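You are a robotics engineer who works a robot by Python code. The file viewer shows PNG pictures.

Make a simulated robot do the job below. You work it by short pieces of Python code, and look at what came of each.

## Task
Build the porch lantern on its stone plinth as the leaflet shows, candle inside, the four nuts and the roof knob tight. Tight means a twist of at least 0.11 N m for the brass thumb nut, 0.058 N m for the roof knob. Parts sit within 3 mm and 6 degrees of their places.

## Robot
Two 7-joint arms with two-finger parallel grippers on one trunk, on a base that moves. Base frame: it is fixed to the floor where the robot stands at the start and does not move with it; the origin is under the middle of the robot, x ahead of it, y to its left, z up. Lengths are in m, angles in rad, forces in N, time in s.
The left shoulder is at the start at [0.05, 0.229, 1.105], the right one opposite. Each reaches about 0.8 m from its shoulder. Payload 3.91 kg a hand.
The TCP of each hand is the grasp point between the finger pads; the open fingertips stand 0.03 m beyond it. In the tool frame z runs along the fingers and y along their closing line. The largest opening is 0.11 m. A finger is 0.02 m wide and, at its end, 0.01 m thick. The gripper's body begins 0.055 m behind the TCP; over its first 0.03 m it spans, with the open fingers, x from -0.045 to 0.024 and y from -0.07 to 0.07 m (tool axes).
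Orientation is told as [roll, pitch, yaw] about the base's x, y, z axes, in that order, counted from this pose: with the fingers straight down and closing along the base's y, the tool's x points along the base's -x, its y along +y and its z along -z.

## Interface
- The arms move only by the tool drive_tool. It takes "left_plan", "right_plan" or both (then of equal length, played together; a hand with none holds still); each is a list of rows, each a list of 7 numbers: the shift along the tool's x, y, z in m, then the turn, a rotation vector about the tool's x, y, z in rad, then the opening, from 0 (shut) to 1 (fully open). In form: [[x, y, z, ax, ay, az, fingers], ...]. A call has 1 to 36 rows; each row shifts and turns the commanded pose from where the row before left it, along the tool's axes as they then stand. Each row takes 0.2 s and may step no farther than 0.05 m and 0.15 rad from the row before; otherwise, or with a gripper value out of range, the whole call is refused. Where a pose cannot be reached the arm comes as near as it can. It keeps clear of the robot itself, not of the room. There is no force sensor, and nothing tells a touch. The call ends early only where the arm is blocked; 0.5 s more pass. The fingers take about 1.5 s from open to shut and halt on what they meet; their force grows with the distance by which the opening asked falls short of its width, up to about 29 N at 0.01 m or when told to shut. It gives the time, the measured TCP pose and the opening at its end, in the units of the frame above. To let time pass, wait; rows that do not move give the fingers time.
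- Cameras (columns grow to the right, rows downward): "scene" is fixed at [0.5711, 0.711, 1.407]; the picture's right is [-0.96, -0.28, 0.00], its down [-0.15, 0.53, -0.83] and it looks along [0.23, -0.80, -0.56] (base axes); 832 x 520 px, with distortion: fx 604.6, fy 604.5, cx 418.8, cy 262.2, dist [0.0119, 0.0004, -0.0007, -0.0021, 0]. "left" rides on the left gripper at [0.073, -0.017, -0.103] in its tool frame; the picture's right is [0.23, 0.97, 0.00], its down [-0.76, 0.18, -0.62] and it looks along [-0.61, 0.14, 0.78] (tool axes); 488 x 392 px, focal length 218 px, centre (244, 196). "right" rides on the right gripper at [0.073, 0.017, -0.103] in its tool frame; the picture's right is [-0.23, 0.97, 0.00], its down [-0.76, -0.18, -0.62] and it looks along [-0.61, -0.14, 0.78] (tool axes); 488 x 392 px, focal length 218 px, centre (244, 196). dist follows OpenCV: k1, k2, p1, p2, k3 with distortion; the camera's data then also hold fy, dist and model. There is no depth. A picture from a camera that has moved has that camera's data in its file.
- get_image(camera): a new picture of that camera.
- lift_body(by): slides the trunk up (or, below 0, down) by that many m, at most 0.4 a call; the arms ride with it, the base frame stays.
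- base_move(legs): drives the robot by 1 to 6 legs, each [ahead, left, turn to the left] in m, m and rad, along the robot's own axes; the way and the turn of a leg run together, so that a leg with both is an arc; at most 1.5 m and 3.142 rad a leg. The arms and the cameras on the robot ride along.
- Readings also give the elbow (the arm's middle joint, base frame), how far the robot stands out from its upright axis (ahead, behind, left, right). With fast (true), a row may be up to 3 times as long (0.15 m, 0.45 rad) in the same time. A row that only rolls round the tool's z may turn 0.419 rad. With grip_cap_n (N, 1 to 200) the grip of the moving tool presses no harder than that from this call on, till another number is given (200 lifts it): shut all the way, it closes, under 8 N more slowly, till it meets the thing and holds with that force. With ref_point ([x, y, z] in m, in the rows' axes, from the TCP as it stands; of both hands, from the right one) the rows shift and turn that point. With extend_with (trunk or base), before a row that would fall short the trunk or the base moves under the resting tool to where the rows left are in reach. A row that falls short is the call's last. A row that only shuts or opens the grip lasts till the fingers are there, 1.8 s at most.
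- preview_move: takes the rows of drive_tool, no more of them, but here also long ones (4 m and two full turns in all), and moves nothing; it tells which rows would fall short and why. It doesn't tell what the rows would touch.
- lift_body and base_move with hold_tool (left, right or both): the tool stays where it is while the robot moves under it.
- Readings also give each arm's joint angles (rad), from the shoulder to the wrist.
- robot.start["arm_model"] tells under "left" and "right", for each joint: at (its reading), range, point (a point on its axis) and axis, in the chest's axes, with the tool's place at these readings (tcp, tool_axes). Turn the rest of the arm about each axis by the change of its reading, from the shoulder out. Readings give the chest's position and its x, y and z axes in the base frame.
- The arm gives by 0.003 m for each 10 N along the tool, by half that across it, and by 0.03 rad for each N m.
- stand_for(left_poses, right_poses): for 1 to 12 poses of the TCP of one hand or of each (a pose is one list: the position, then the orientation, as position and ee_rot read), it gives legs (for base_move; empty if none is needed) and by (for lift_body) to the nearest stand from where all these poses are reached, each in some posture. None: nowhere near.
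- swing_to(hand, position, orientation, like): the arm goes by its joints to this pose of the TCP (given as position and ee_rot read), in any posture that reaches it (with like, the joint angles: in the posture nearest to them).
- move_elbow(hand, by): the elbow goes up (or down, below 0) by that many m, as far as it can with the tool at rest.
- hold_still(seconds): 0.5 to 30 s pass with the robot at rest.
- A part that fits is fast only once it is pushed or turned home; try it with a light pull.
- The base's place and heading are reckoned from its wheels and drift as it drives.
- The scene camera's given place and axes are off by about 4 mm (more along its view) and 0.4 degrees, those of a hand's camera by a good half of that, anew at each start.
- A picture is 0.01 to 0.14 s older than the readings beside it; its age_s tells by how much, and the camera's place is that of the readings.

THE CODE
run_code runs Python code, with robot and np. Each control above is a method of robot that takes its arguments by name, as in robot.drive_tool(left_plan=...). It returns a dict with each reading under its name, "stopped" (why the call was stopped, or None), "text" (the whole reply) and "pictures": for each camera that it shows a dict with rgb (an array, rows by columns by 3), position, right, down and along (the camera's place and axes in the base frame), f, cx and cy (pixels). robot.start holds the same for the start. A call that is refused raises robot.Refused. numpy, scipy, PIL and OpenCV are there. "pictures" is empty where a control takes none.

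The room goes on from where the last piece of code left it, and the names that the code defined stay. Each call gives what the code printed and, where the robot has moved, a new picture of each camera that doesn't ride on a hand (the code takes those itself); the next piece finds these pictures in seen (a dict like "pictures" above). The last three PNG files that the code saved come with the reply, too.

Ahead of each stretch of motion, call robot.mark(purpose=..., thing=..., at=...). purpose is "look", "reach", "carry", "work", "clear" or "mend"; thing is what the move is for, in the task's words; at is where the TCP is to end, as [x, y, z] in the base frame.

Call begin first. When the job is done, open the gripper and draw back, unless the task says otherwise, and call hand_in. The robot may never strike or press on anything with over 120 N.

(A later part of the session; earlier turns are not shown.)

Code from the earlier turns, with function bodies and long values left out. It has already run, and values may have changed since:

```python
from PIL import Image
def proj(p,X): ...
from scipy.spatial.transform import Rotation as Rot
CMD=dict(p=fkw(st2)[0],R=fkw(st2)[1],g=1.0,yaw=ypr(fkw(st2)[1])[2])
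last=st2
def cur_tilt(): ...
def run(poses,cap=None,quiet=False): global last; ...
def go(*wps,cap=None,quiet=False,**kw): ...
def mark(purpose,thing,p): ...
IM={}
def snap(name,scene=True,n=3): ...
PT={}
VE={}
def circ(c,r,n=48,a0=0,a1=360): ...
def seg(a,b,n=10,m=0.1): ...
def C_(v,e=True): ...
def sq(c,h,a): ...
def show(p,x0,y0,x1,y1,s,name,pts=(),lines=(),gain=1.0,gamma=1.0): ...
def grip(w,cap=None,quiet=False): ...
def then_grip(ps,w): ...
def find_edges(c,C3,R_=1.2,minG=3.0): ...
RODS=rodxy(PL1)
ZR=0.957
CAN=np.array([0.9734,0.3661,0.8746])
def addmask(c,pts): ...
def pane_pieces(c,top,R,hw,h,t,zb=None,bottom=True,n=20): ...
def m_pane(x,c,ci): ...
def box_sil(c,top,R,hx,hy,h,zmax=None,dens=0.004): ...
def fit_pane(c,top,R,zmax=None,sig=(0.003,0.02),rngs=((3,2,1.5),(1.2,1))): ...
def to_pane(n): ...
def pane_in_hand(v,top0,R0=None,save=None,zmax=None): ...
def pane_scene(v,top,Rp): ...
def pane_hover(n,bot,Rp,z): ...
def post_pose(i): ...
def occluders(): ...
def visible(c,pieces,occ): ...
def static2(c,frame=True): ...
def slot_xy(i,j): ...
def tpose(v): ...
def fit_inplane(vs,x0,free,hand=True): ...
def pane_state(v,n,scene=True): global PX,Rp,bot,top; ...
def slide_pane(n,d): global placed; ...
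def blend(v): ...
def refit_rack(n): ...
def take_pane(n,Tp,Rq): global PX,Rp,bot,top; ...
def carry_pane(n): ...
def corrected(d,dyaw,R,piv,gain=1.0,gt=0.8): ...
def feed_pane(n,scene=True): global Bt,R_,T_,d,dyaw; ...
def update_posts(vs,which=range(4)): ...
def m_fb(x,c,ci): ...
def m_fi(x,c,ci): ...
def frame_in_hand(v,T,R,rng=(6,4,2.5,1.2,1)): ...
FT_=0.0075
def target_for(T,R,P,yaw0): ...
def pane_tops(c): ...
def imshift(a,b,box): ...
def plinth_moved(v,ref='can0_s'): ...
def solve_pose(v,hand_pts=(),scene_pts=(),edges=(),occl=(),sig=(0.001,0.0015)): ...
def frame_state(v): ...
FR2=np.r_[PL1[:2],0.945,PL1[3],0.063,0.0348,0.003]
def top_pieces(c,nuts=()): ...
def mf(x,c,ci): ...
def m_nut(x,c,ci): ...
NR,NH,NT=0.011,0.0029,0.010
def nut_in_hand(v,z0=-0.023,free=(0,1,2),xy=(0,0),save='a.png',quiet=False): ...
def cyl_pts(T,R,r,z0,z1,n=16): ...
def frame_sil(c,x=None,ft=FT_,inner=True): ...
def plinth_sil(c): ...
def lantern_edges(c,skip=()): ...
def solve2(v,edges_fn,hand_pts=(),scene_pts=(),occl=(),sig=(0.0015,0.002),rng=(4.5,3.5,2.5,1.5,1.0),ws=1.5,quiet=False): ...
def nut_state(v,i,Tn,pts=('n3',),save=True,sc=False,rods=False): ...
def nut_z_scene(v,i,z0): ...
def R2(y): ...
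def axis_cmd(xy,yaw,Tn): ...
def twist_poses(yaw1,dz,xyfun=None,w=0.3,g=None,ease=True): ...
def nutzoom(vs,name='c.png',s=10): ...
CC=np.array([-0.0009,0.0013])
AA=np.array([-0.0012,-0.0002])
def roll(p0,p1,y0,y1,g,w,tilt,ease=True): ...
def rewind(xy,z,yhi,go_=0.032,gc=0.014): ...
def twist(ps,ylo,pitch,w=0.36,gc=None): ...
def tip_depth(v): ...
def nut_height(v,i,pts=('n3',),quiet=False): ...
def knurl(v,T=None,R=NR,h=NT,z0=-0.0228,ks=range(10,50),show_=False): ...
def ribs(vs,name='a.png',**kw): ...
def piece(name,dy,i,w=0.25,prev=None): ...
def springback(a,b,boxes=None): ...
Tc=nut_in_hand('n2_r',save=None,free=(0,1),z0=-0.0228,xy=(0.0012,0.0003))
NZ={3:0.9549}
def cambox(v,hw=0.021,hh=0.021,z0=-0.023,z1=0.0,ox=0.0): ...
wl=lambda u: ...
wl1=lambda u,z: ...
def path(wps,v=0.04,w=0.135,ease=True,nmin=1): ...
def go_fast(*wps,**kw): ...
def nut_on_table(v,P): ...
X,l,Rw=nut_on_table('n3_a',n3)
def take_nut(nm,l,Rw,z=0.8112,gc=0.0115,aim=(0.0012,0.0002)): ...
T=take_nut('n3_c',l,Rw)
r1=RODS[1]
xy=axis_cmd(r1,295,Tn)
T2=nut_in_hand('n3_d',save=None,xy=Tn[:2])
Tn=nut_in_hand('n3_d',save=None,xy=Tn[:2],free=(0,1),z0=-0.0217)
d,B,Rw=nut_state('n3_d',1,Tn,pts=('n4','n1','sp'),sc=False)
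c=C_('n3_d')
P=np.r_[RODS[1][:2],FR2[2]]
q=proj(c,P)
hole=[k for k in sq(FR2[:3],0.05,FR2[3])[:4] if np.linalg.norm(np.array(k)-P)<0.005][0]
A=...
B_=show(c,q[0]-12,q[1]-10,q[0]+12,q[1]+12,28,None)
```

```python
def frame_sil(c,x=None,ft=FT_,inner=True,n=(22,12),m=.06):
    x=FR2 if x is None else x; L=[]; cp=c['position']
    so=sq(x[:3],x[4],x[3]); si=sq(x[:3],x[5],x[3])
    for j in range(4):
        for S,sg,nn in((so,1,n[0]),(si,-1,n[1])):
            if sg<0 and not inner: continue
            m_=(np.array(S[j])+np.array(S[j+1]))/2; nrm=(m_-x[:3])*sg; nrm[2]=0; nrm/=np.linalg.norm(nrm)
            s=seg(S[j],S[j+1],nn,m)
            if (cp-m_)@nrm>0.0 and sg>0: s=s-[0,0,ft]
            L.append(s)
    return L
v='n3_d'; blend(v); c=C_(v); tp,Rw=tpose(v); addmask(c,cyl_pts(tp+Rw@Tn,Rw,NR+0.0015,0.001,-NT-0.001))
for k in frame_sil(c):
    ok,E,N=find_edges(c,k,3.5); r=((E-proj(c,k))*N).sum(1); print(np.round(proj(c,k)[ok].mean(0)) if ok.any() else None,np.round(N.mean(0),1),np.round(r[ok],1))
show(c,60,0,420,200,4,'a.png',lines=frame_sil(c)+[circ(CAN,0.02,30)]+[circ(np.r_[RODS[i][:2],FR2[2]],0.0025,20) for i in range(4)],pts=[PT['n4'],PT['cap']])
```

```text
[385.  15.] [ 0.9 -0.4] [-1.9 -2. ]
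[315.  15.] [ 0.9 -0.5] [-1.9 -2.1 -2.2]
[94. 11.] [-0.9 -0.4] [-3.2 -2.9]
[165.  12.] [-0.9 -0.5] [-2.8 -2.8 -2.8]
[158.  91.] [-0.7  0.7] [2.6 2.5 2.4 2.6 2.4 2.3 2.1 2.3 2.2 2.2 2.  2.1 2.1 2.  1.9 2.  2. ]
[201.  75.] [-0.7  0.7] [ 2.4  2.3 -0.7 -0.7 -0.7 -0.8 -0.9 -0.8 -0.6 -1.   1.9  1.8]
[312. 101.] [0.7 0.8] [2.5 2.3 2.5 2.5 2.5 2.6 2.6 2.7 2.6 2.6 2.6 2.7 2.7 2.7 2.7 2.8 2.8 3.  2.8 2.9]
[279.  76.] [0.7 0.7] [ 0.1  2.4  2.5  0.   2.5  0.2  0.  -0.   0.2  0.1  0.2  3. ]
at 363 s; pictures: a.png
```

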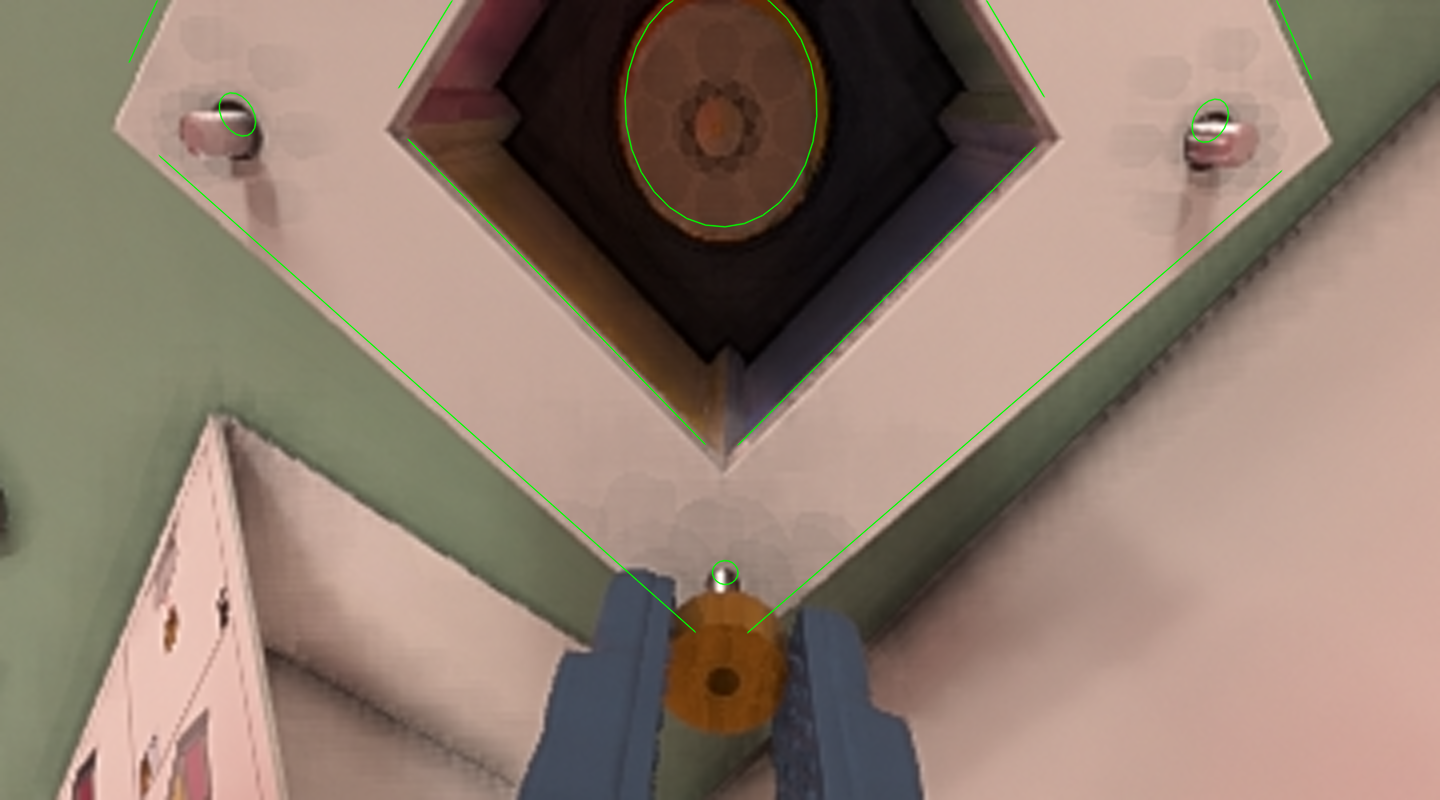

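```python
def frame_sil(c,x=None,ft=FT_,n=(26,12),m=.05):
    x=FR2 if x is None else x; L=[]; cp=c['position']
    so=sq(x[:3],x[4],x[3]); si=sq(x[:3],x[5],x[3])
    for j in range(4):
        for S,sg,nn in((so,1,n[0]),(si,-1,n[1])):
            m_=(np.array(S[j])+np.array(S[j+1]))/2; nrm=(m_-x[:3])*sg; nrm[2]=0; nrm/=np.linalg.norm(nrm)
            s=seg(S[j],S[j+1],nn,m); dist=(cp-m_)@nrm
            if sg<0 and dist>-0.003: continue
            if dist>0: s=s-[0,0,ft]
            L.append(s)
    return L
def blend(v):
    p=IM[v]; m=p['cmd']['p']+np.r_[CC+R2(p['cmd']['yaw'])@AA,-0.002]
    fk=p['tp']+np.r_[CC*0.6+R2(p['cmd']['yaw'])@AA,0]
    VE[v]=np.r_[0.65*m+0.35*fk-p['tp'],0.5*Rot.from_matrix(p['cmd']['R']@p['tR'].T).as_rotvec()]
d,B,Rw=nut_state('n3_d',1,Tn,pts=('n4','cap','n1','sp'),sc=False)
c=C_('n3_d')
show(c,60,0,420,200,4,'a.png',lines=frame_sil(c)+[circ(CAN,0.02,30)]+[circ(np.r_[RODS[i][:2],FR2[2]],0.0025,20) for i in range(4)]+[(circ(np.r_[RODS[i][:2],ZR],0.0015,20),1) for i in range(4)],pts=[PT['n4'],PT['cap']])
```

```text
hand pts [-0.04  0.01  0.16  0.14] scene pts [] edges 49 0.1
 true-cmd [-1.9  1.9 -1.1] [-0.02 -0.46  0.08]
nut bottom off [-0.3 -0.3] above tip 13.2 mm above frame 25.6 tilt [-0.02 -0.21]
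at 363 s; pictures: b.png, a.png
```

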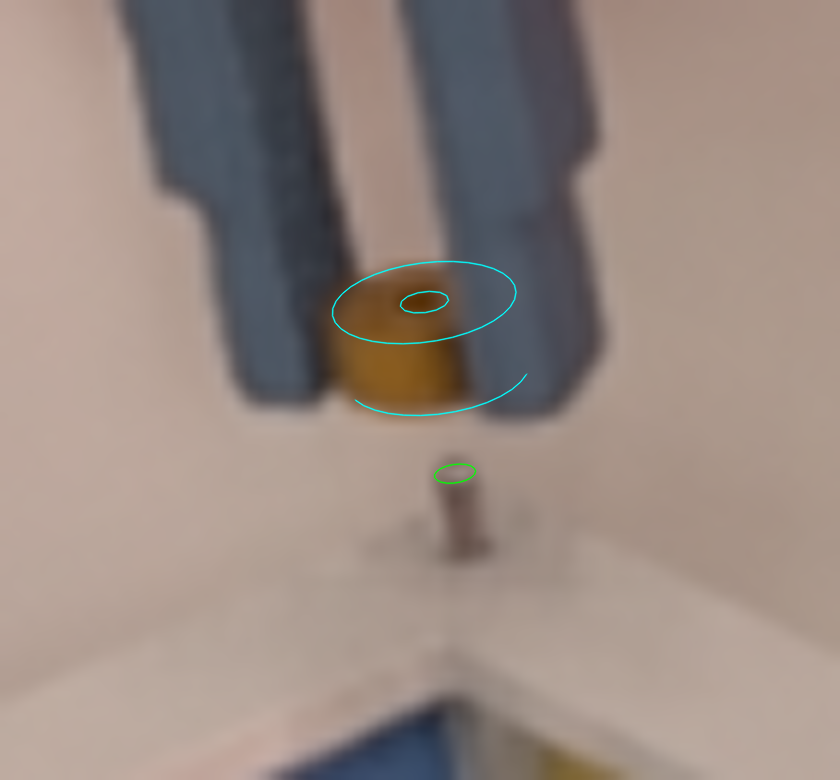

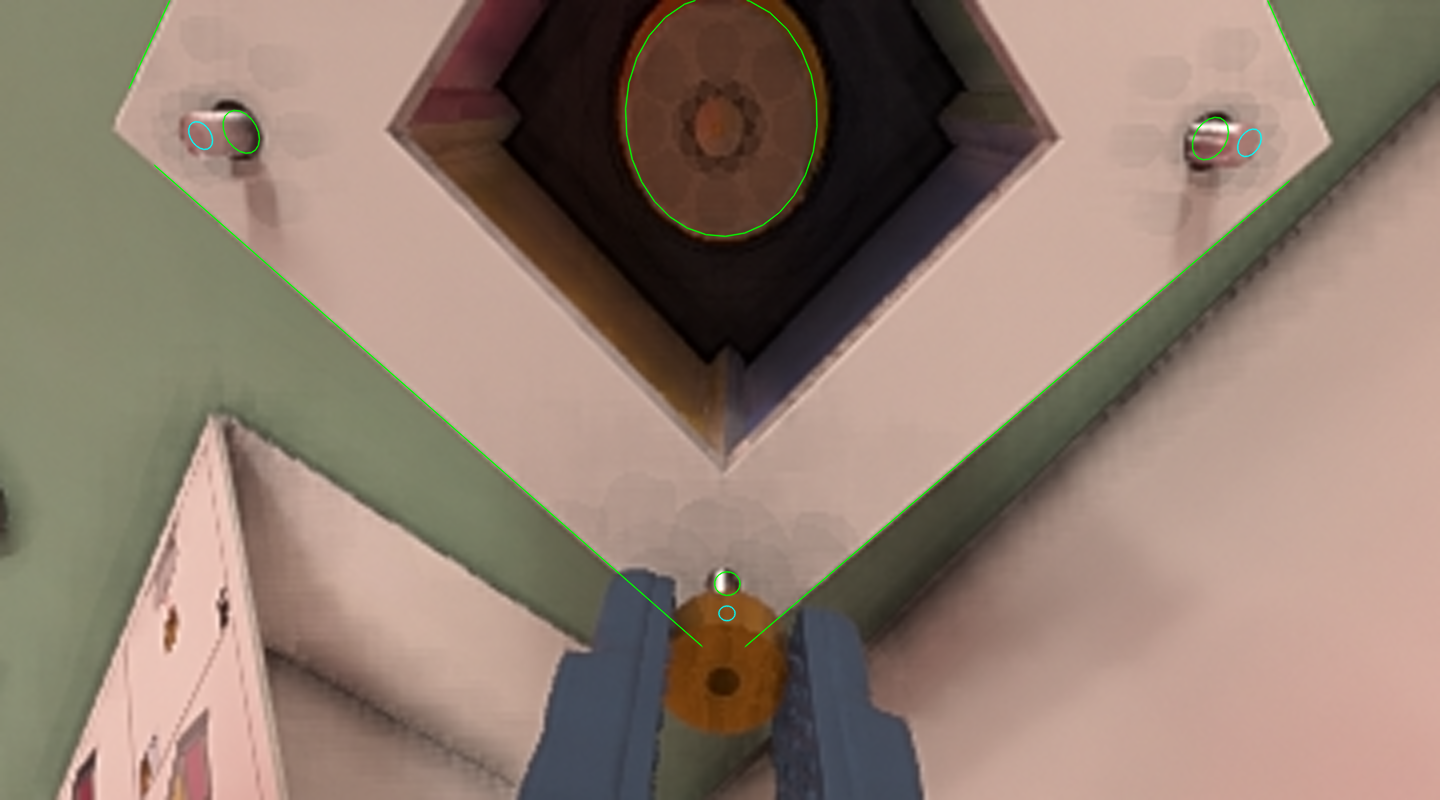

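```python
PTS=('n4','cap','n1','sp')
go(dict(dp=[0,0,-(B[2]-ZR-0.0025)],v=0.003))
snap('n3_e'); d,B,Rw=nut_state('n3_e',1,Tn,pts=PTS,sc=False)
```

```text
t364.7 cmd [1.0185 0.3115 0.9923] yaw 295.0 | fk-cmd mm [ 0.5  0.6 -0.3] rot [-0.1  -0.14  0.04] | read-cmd [-0.1  0.9 -1.8] | grip 0.0196 zc 1.234 q [ 1.22  1.44 -1.34  1.1  -1.56  1.45  2.52]
 hand pts [0.09 0.09] scene pts [] edges 47 0.11
 true-cmd [-1.9  1.4 -0.8] [-0.03 -0.47 -0.02]
nut bottom off [-0.2 -0.8] above tip 2.8 mm above frame 15.2 tilt [-0.03 -0.22]
at 365 s; pictures: scene, a.png, b.png
```

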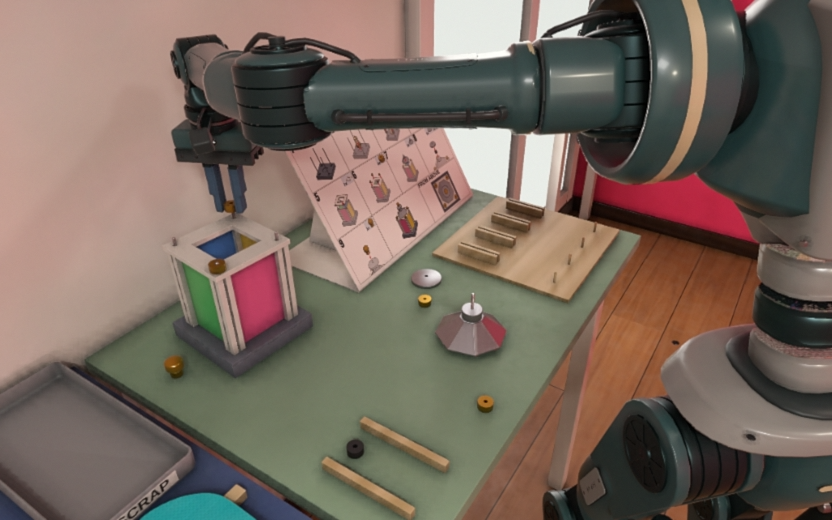

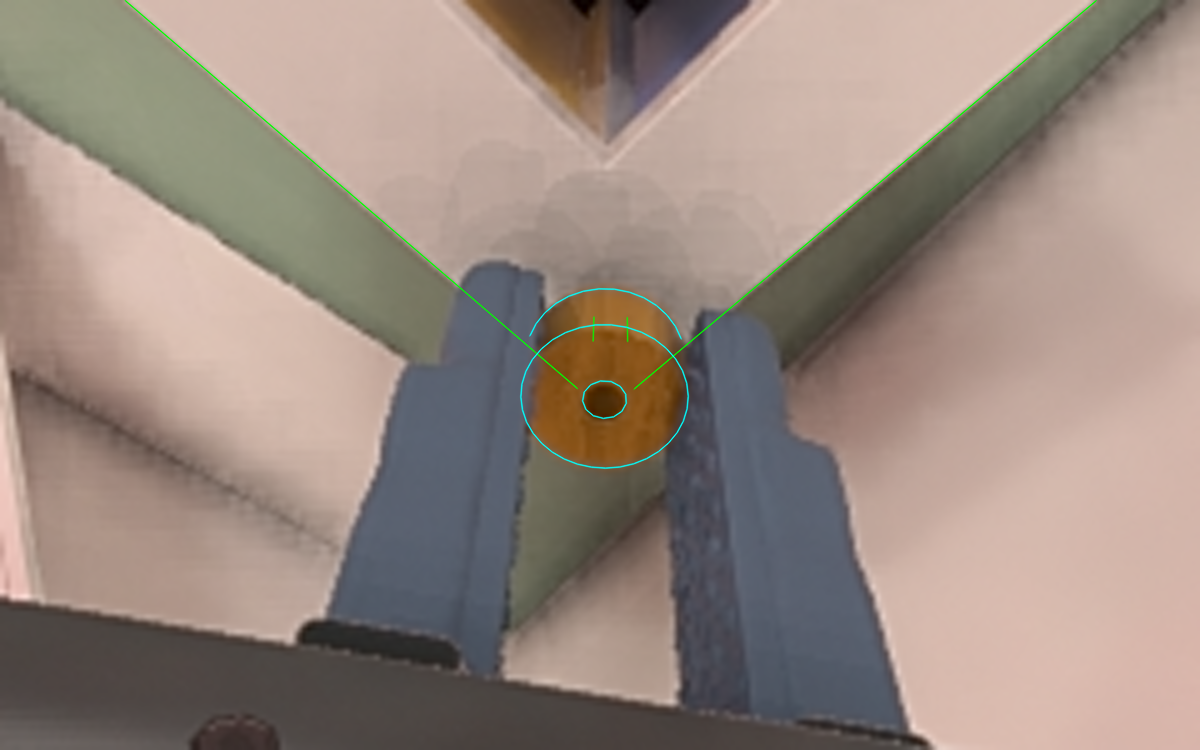

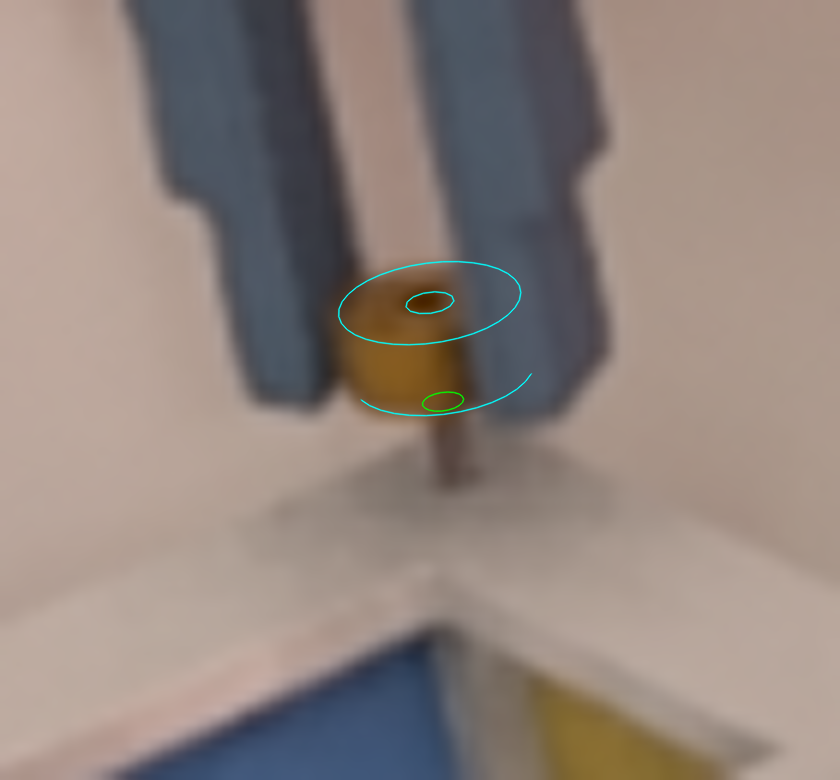

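```python
def feed(nm,i,d,B,gain=0.6):
    b0=B[2]; dz=b0-(ZR-0.0035)
    go(dict(dp=[d[0]*gain,d[1]*gain,-0.001],v=0.001),dict(dp=[0,0,-dz+0.001],v=0.0013))
    snap(nm+'_f'); Tq=nut_in_hand(nm+'_f',save=None,xy=Tn[:2],free=(0,1),z0=Tn[2],quiet=True); d,B,Rw=nut_state(nm+'_f',i,Tn,pts=PTS)
    print('nut shift in hand',np.round((Tq-Tn)*1000,2))
    if B[2]>ZR-0.002 or abs(Tq[0]-Tn[0])>0.0006: print('NOT IN'); return False,B
    go(dict(dp=[d[0]*0.5,d[1]*0.5,-(B[2]-0.9478)],v=0.0016))
    snap(nm+'_g'); Tq=nut_in_hand(nm+'_g',save=None,xy=Tn[:2],free=(0,1),z0=Tn[2],quiet=True); d,B,Rw=nut_state(nm+'_g',i,Tn,pts=PTS)
    print('nut shift in hand',np.round((Tq-Tn)*1000,2)); return True,B
ok,B=feed('n3',1,d,B); print(last['text'].split('\n')[-6])
```

```text
t366.2 cmd [1.0186 0.312  0.986 ] yaw 295.0 | fk-cmd mm [-0.7  0.4 -0.9] rot [-0.12 -0.1   0.03] | read-cmd [-0.   1.5  0.3] | grip 0.0196 zc 1.234 q [ 1.21  1.44 -1.35  1.1  -1.55  1.43  2.52]
 hand pts [0.06 0.19] scene pts [] edges 46 0.08
 true-cmd [-2.6  1.  -0.5] [-0.13 -0.54 -0.06]
nut bottom off [-0.7 -0.8] above tip -3.2 mm above frame 9.2 tilt [-0.13 -0.29]
nut shift in hand [-0.12 -0.06  0.  ]
t367.3 cmd [1.019  0.3124 0.98  ] yaw 295.0 | fk-cmd mm [-1.1 -0.8  0.6] rot [-0.28 -0.13 -0.06] | read-cmd [-0.3 -0.4  1. ] | grip 0.0196 zc 1.234 q [ 1.2   1.44 -1.35  1.09 -1.54  1.42  2.51]
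 hand pts [0.07 0.22] scene pts [] edges 44 0.11
 true-cmd [-2.7  0.3  0.4] [-0.2  -0.57 -0.11]
nut bottom off [-0.5 -1.1] above tip -8.3 mm above frame 4.1 tilt [-0.2  -0.32]
nut shift in hand [-0.01 -0.08  0.  ]
left joints allow a turn about the tool's z of: [5.411, -0.349]
at 367 s; pictures: scene, a.png, b.png
```

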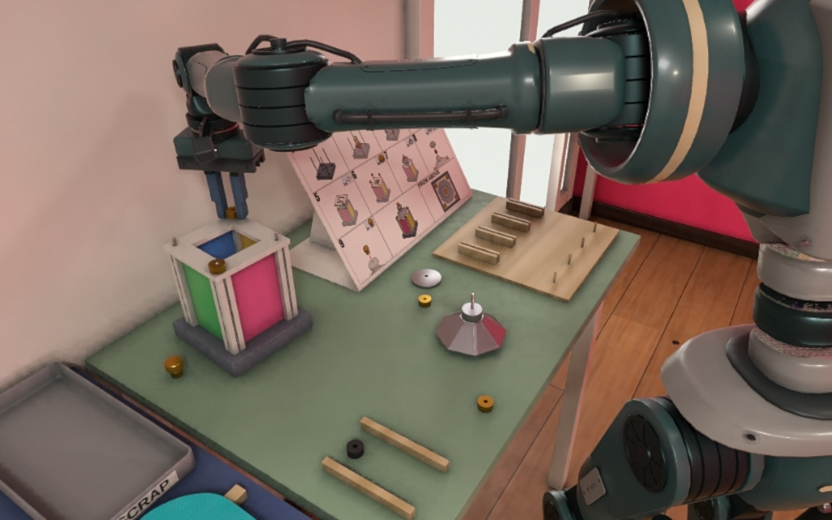

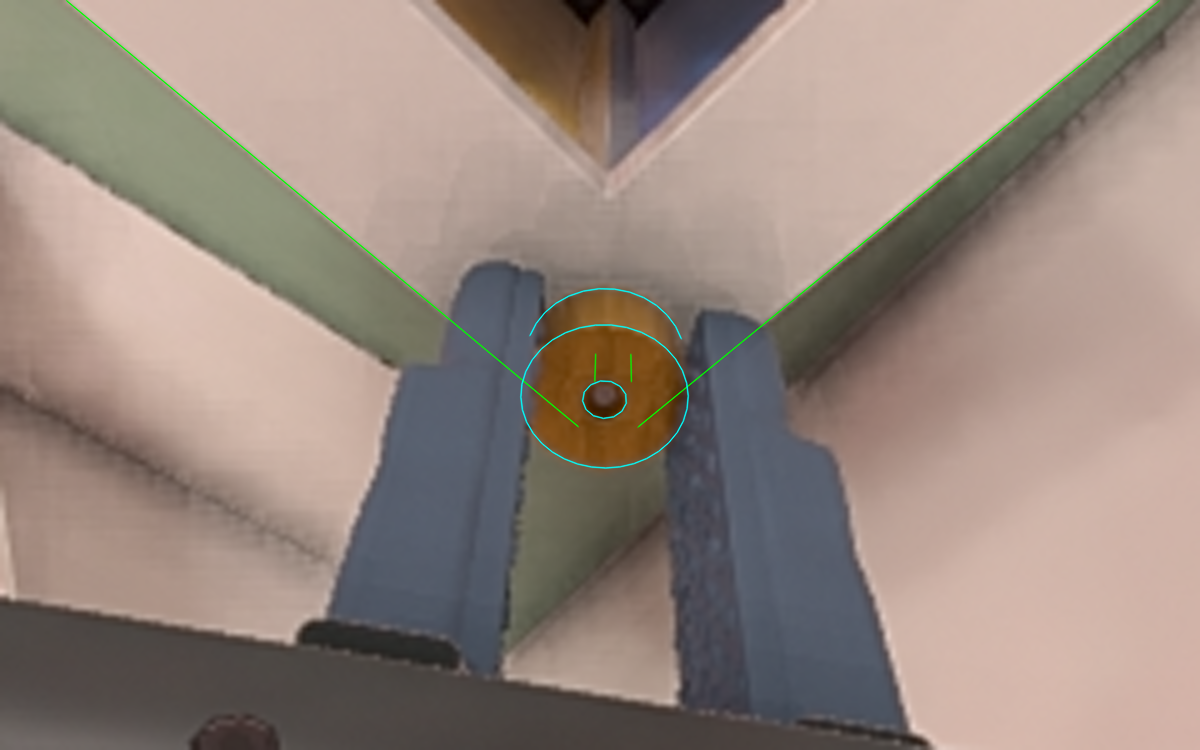

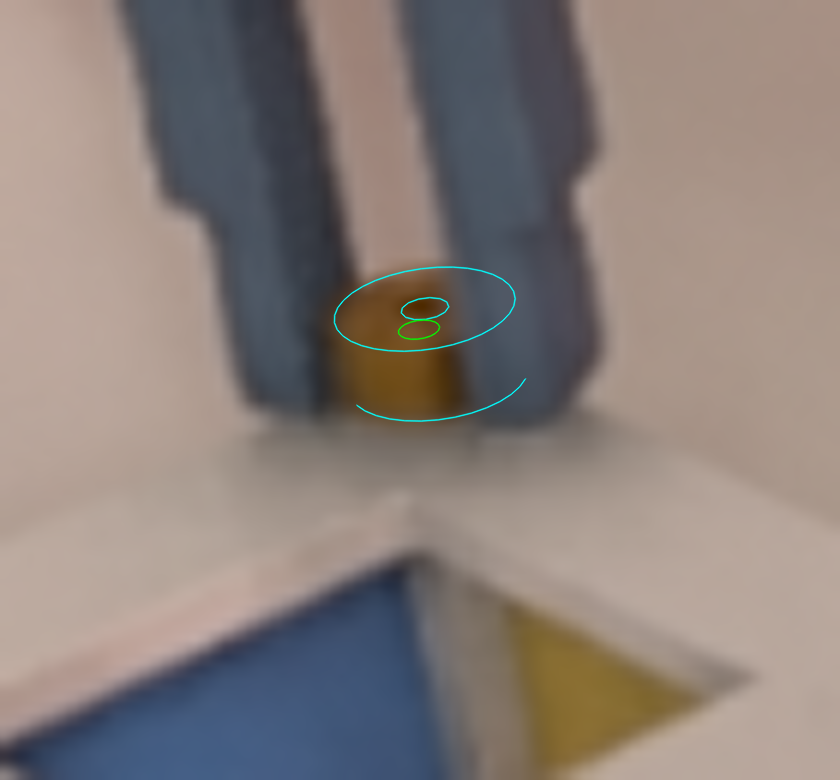

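```python
def rewind(xy,z,yhi,go_=0.032,gc=0.0115):
    t=cur_tilt(); p0=CMD['p'].copy(); p1=np.r_[xy,z]
    ps=[(p0,CMD['R'],go_/0.11,CMD['yaw'])]+roll(p0,p1,CMD['yaw'],yhi,go_,0.41,t)
    return then_grip(ps,gc)
mark('work','brass thumb nut',[RODS[1][0],RODS[1][1],0.978])
xy=np.array([1.0187,0.3104])
run(twist_poses(-10,-0.0003,lambda y:xy-R2(y)@(AA+Tn[:2]),w=0.32))
snap('n3_h'); z1,_=nut_height('n3_h',1,PTS); nutzoom(['n3_g','n3_h'])
print(last['text'].split('\n')[-6])
```

```text
t371.3 cmd [1.0178 0.3106 0.9797] yaw -10.0 | fk-cmd mm [-0.9 -0.6 -0.7] rot [-0.13 -0.31 -0.25] | read-cmd [-0.5  1.7 -0.2] | grip 0.0195 zc 1.234 q [ 1.13  1.44 -1.27  1.1  -1.56  1.41 -2.8 ]
n3_h nut top 957.87 mm xy [ 0.02 -0.93] hand-nut 21.0 yaw true-cmd -0.08 tcp true-cmd [-1.5  0.4 -0.8]
left joints allow a turn about the tool's z of: [0.175, -5.76]
at 371 s; pictures: scene, c.png
```

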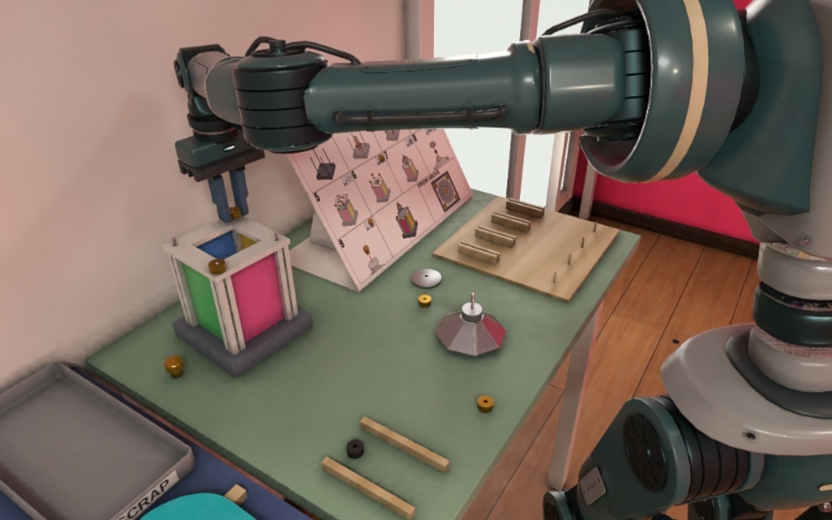

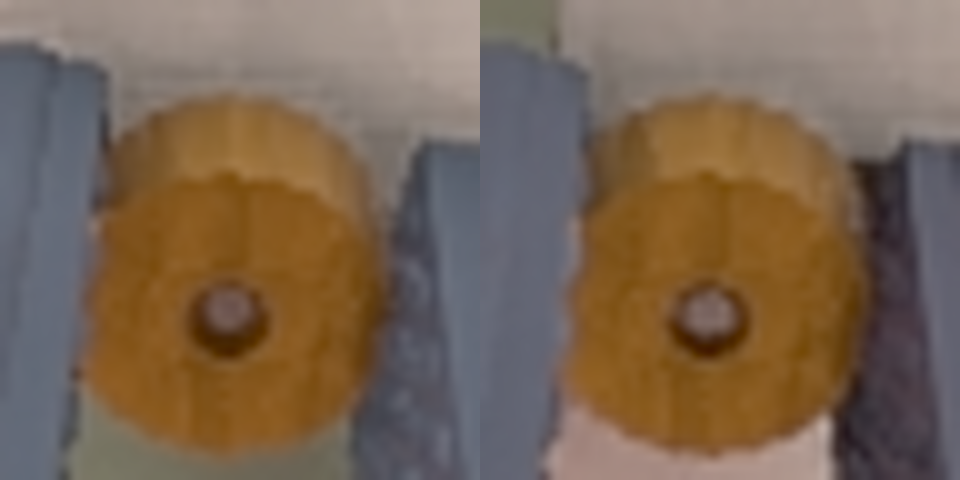

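```python
def strokes(nm,i,xy,zs,yhi,ylo,stop=0.9553):
    names=[]
    for k,z in enumerate(zs):
        run(twist(rewind(xy,z,yhi),ylo,0.0008),quiet=True); v='%s%d'%(nm,k); snap(v,scene=(k==len(zs)-1)); names.append(v)
        print('grip',last['left_grip_width'],'j7 %.2f'%last['left_joint angles'][6],end=' '); zt,_=nut_height(v,i,PTS)
        if last['left_grip_width']>0.0201 or zt<stop: break
    nutzoom(names[-3:]); return names
names=strokes('n3_i',1,xy,[0.9809,0.9803,0.9798],305,-10)
```

```text
grip 0.0195 j7 -2.81 n3_i0 nut top 957.09 mm xy [ 0.01 -0.05] hand-nut 21.1 yaw true-cmd -0.03 tcp true-cmd [-0.9  0.3 -2. ]
grip 0.0195 j7 -2.81 n3_i1 nut top 956.50 mm xy [ 0.01 -0.04] hand-nut 23.0 yaw true-cmd -0.13 tcp true-cmd [-1.8  0.4 -0.1]
grip 0.0195 j7 -2.80 n3_i2 nut top 955.59 mm xy [ 0.   -0.05] hand-nut 23.2 yaw true-cmd -0.00 tcp true-cmd [-1.6  0.3 -0.3]
at 397 s; pictures: scene, c.png
```

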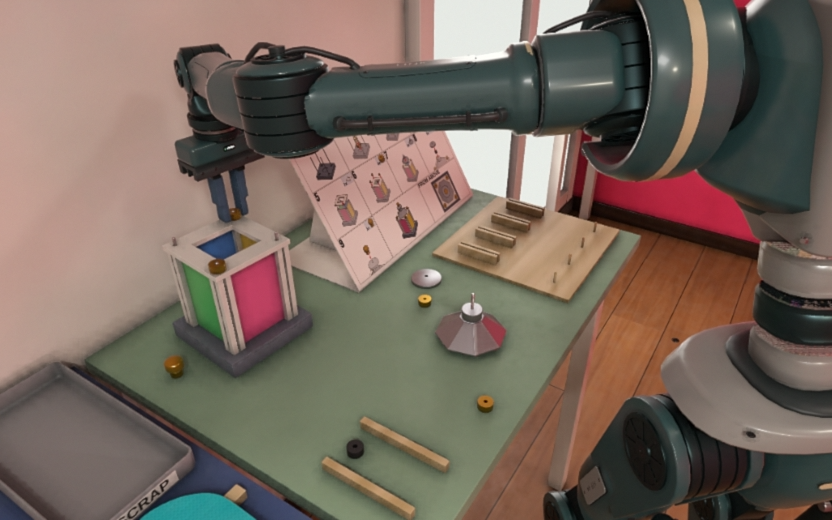

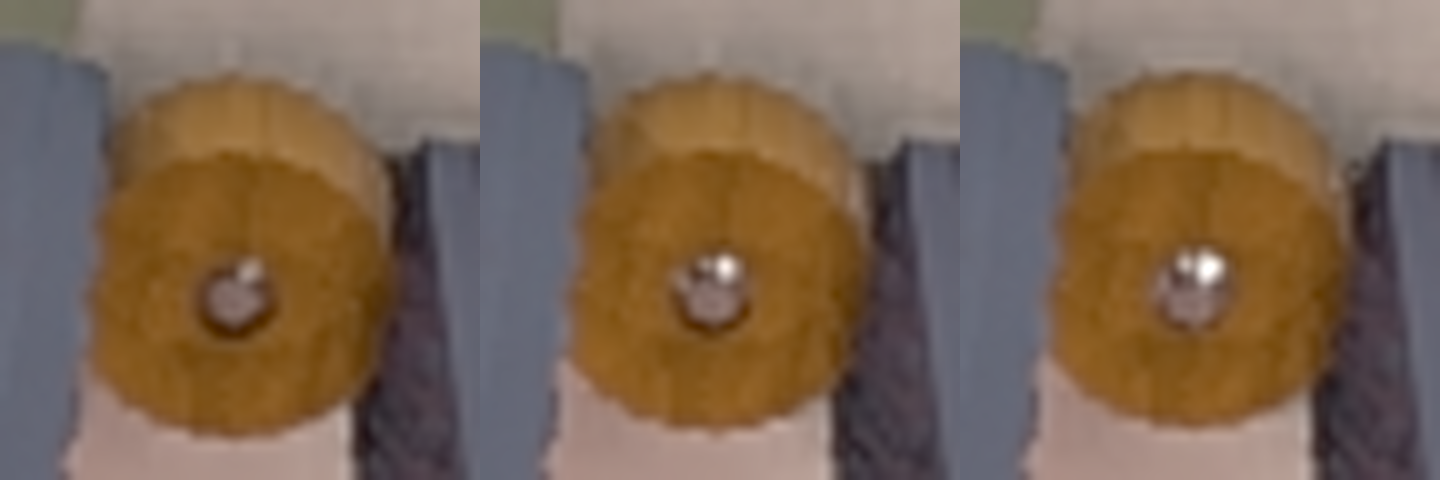

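```python
def finish(nm,i,first,ymin,step=30):
    """after a regrip: turn till the pads ride over the flats"""
    global Tc
    snap(nm+'0',scene=False); Tc=nut_in_hand(nm+'0',save=None,free=(0,1),z0=-0.0225,xy=(0.0012,0.0002),quiet=True)
    g0=last['left_grip_width']; names=[nm+'0']; k=0; print('start grip',g0)
    while CMD['yaw']>ymin+5:
        k+=1; dy=min(first if k==1 else step,CMD['yaw']-ymin); lag,g=piece(nm+str(k),dy,i,w=0.3 if dy>60 else 0.2); names.append(nm+str(k))
        if g>min(g0,0.0196)+0.00035: ribs(names[-3:],T=Tc); return True
    ribs(names[-3:],T=Tc); return False
run(rewind(xy,0.9788,305),quiet=True)
print(finish('n3_k',1,215,-15))
```

```text
start grip 0.0195
n3_k1 yaw 90 grip 0.0196 fk yaw lag 0.34 read lag 0.40 rib 4.3@-2
n3_k2 yaw 60 grip 0.021 fk yaw lag 0.39 read lag 0.37 rib 3.1@178
n3_k0 24: 3.9@57 grip 0.0195
n3_k1 24: 4.3@-2 grip 0.0196
n3_k2 24: 3.1@178 grip 0.021
 shift deg 1.5 corr 0.83 (at 0: 0.69)
 shift deg 7.5 corr 0.71 (at 0: -0.60)
True
at 405 s; pictures: scene, a.png
```

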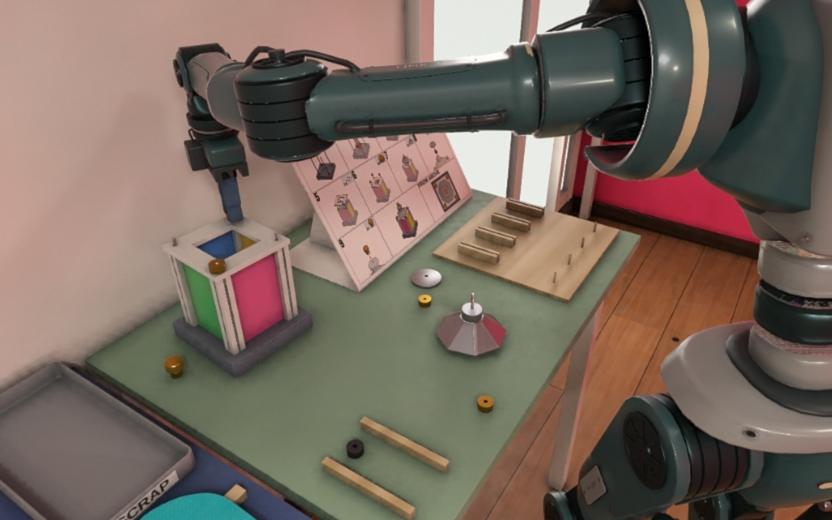

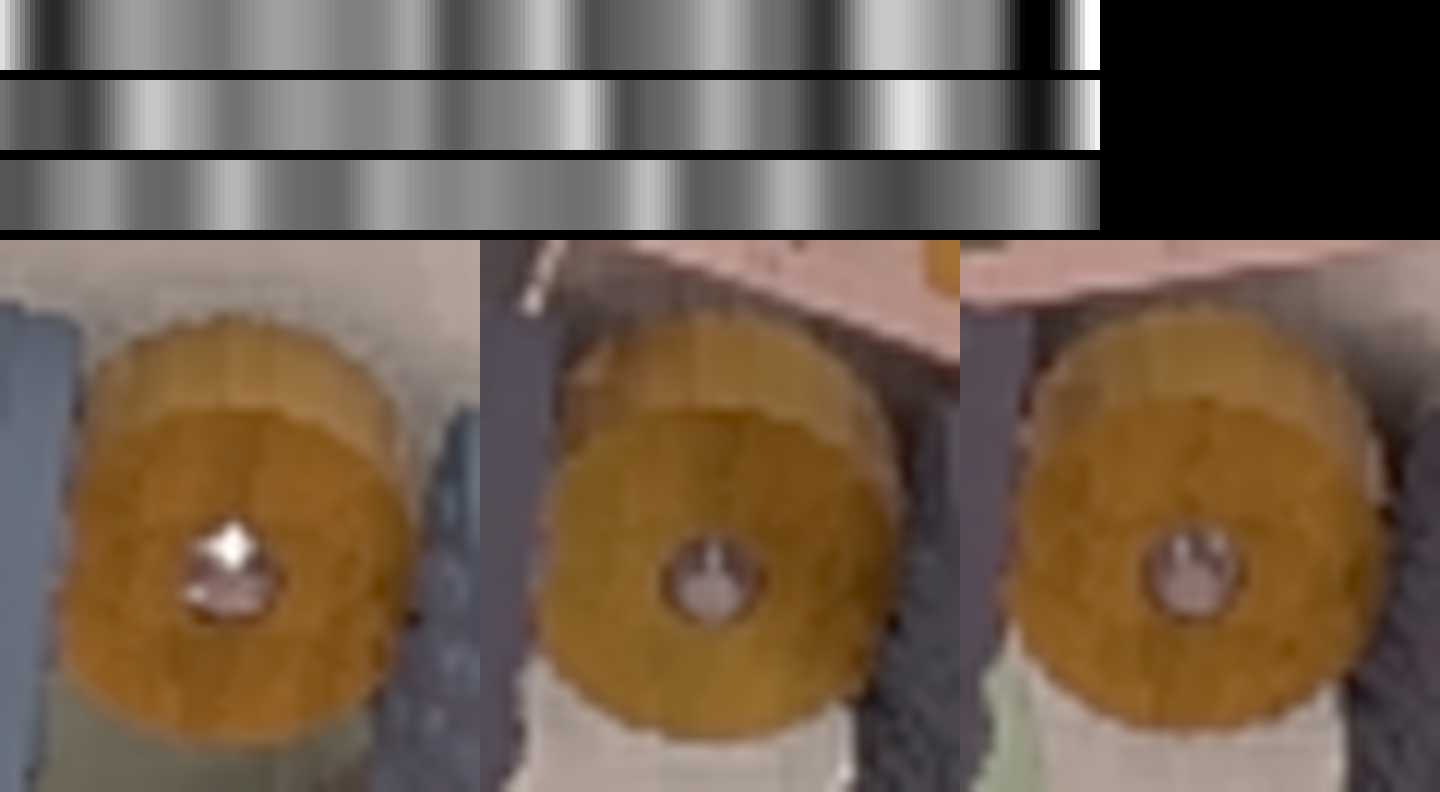

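```python
zt,_=nut_height('n3_k2',1,PTS)
assert zt<0.9562
DONE_N=[3,1]; NZ[1]=0.955
n4=PT['n4']
mark('clear','brass thumb nut',[1.015,0.309,1.0])
grip(0.036,quiet=True)
mark('reach','brass thumb nut',[n4[0],n4[1],0.811])
go(dict(dp=[-0.002,-0.001,0.02],yaw=63,v=0.01),dict(p=[0.91,0.26,1.008],yaw=95),dict(p=[0.80,0.178,0.93],yaw=128),dict(p=[n4[0]-CC[0],n4[1]-CC[1],0.845],yaw=140,g=0.04,v=0.022),v=0.035)
snap('n4_a'); X,l,Rw=nut_on_table('n4_a',n4)
plinth_moved('n4_a')
```

```text
n3_k2 nut top 953.69 mm xy [-0.01 -0.  ] hand-nut 26.8 yaw true-cmd 0.22 tcp true-cmd [-1.4 -0.1  2.2]
t410.6 cmd [0.7738 0.1539 0.845 ] yaw 140.0 | fk-cmd mm [-1.3  0.4  0.4] rot [-0.17  0.15  0.05] | read-cmd [-0.6  0.9 -0.7] | grip 0.0399 zc 1.23 q [ 0.68  1.32 -1.23  1.96 -1.97  1.17  0.84]
fit [0.7731 0.1546 0.7885 0.011  0.0029 0.01  ] n,med [(64, 0.31)]
nut - PT [ 0.2 -0.6  0. ] in hand [  0.2   0.  -55.3]
plinth px shift [array([0.49, 0.19], dtype=float32), array([0.03, 0.27], dtype=float32), array([0.37, 1.21], dtype=float32)]
at 411 s; pictures: scene, a.png
```

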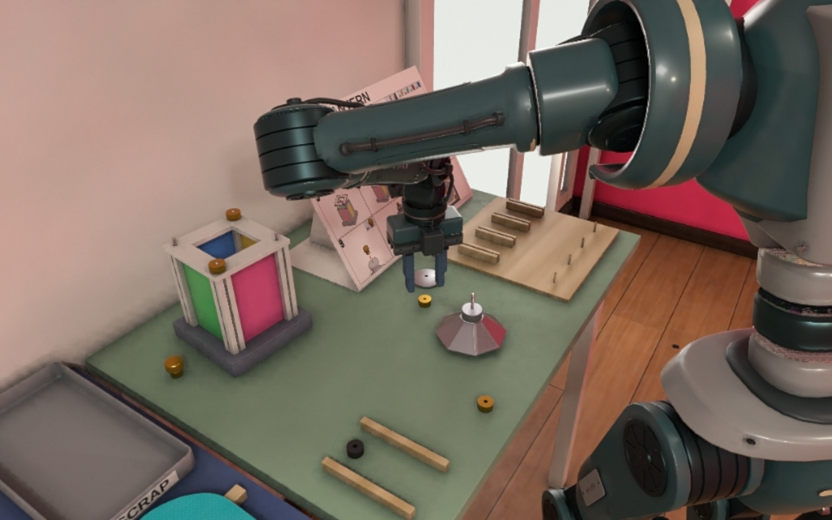

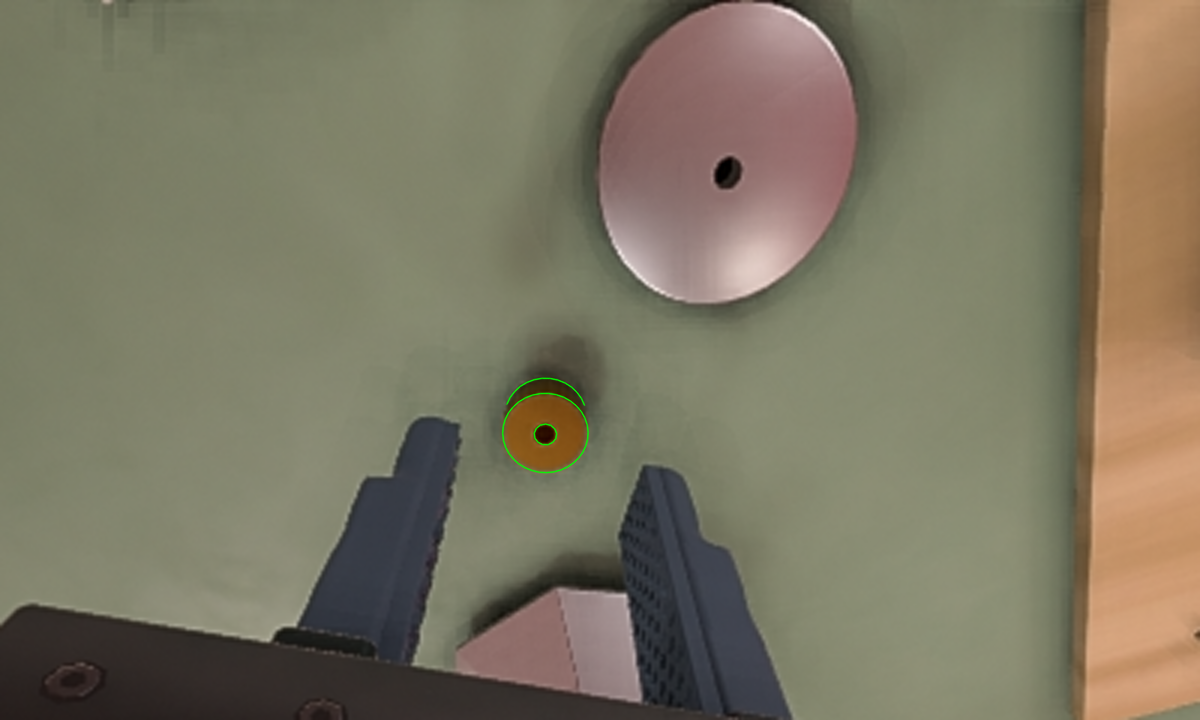

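```python
PB=((168,312,196,342),(222,352,252,380),(292,304,318,332),(258,222,296,252),(160,232,190,262))
def moved(a,b): print(a,b,[np.round(imshift(IM[a],IM[b],box),2).tolist() for box in PB])
moved('n2_b_s','n3_a_s'); moved('n3_a_s','n4_a_s')
T=take_nut('n4_c',l,Rw,z=0.8108,aim=(0.0005,0.0002))
Tn=nut_in_hand('n4_c',save=None,xy=(0.001,0.0003),free=(0,1),z0=-0.0217); print(Tn*1000)
assert 0.0185<last['left_grip_width']<0.022 and abs(Tn[0]-0.0012)<0.003
r0=RODS[0]; xy=axis_cmd(r0,285,Tn)
mark('carry','brass thumb nut',[r0[0],r0[1],0.983])
go(dict(dp=[0.002,0.002,0.03],yaw=145,v=0.015),dict(p=[0.815,0.215,0.975],yaw=205),dict(p=[0.885,0.29,1.018],yaw=262),dict(p=[xy[0],xy[1],1.003],yaw=285,v=0.01),v=0.035)
snap('n4_d'); Tn=nut_in_hand('n4_d',save=None,xy=Tn[:2],free=(0,1),z0=-0.0217); print(Tn*1000)
PTS=('cap','n1','sp')
d,B,Rw=nut_state('n4_d',0,Tn,pts=PTS,sc=False)
```

```text
n2_b_s n3_a_s [[-0.009999999776482582, 0.23000000417232513], [0.11999999731779099, 0.03999999910593033], [-0.009999999776482582, 0.05000000074505806], [-0.10000000149011612, 0.1599999964237213], [-0.10999999940395355, 0.4399999976158142]]
n3_a_s n4_a_s [[-0.0, -0.019999999552965164], [0.0, -0.019999999552965164], [-0.019999999552965164, -0.009999999776482582], [-0.009999999776482582, 0.05000000074505806], [-0.029999999329447746, 0.14000000059604645]]
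t412.9 cmd [0.7742 0.1538 0.8108] yaw 140.0 | fk-cmd mm [0.5 0.6 2. ] rot [-0.04  0.06  0.13] | read-cmd [-0.4  0.   3. ] | grip 0.0196 zc 1.23 q [ 0.64  1.26 -1.25  1.87 -2.02  1.11  0.83]
fit [ 0.0032  0.0003 -0.0255  0.011   0.0029  0.01  ] n,med [(43, 0.26)]
nut in hand [  3.17   0.26 -25.51]
fit [ 0.0009 -0.0004 -0.0217  0.011   0.0029  0.01  ] n,med [(39, 0.4)]
[  0.9188  -0.3874 -21.7   ]
t418.3 cmd [0.9203 0.3224 1.003 ] yaw 285.0 | fk-cmd mm [-0.7  0.9  0.5] rot [ 0.01 -0.13  0.26] | read-cmd [-1.2 -0.2  1.2] | grip 0.0196 zc 1.23 q [ 0.81  1.79 -1.08  1.66 -1.44  1.3   2.59]
fit [ 0.001  -0.0004 -0.0217  0.011   0.0029  0.01  ] n,med [(36, 0.39)]
[  1.0264  -0.3767 -21.7   ]
 hand pts [0.02 0.61] scene pts [] edges 117 0.18
 true-cmd [-2.   1.8  0.2] [-0.03 -0.57 -0.03]
nut bottom off [-0.4 -0.8] above tip 14.5 mm above frame 26.9 tilt [-0.03 -0.32]
at 418 s; pictures: scene, c.png, a.png, b.png
```

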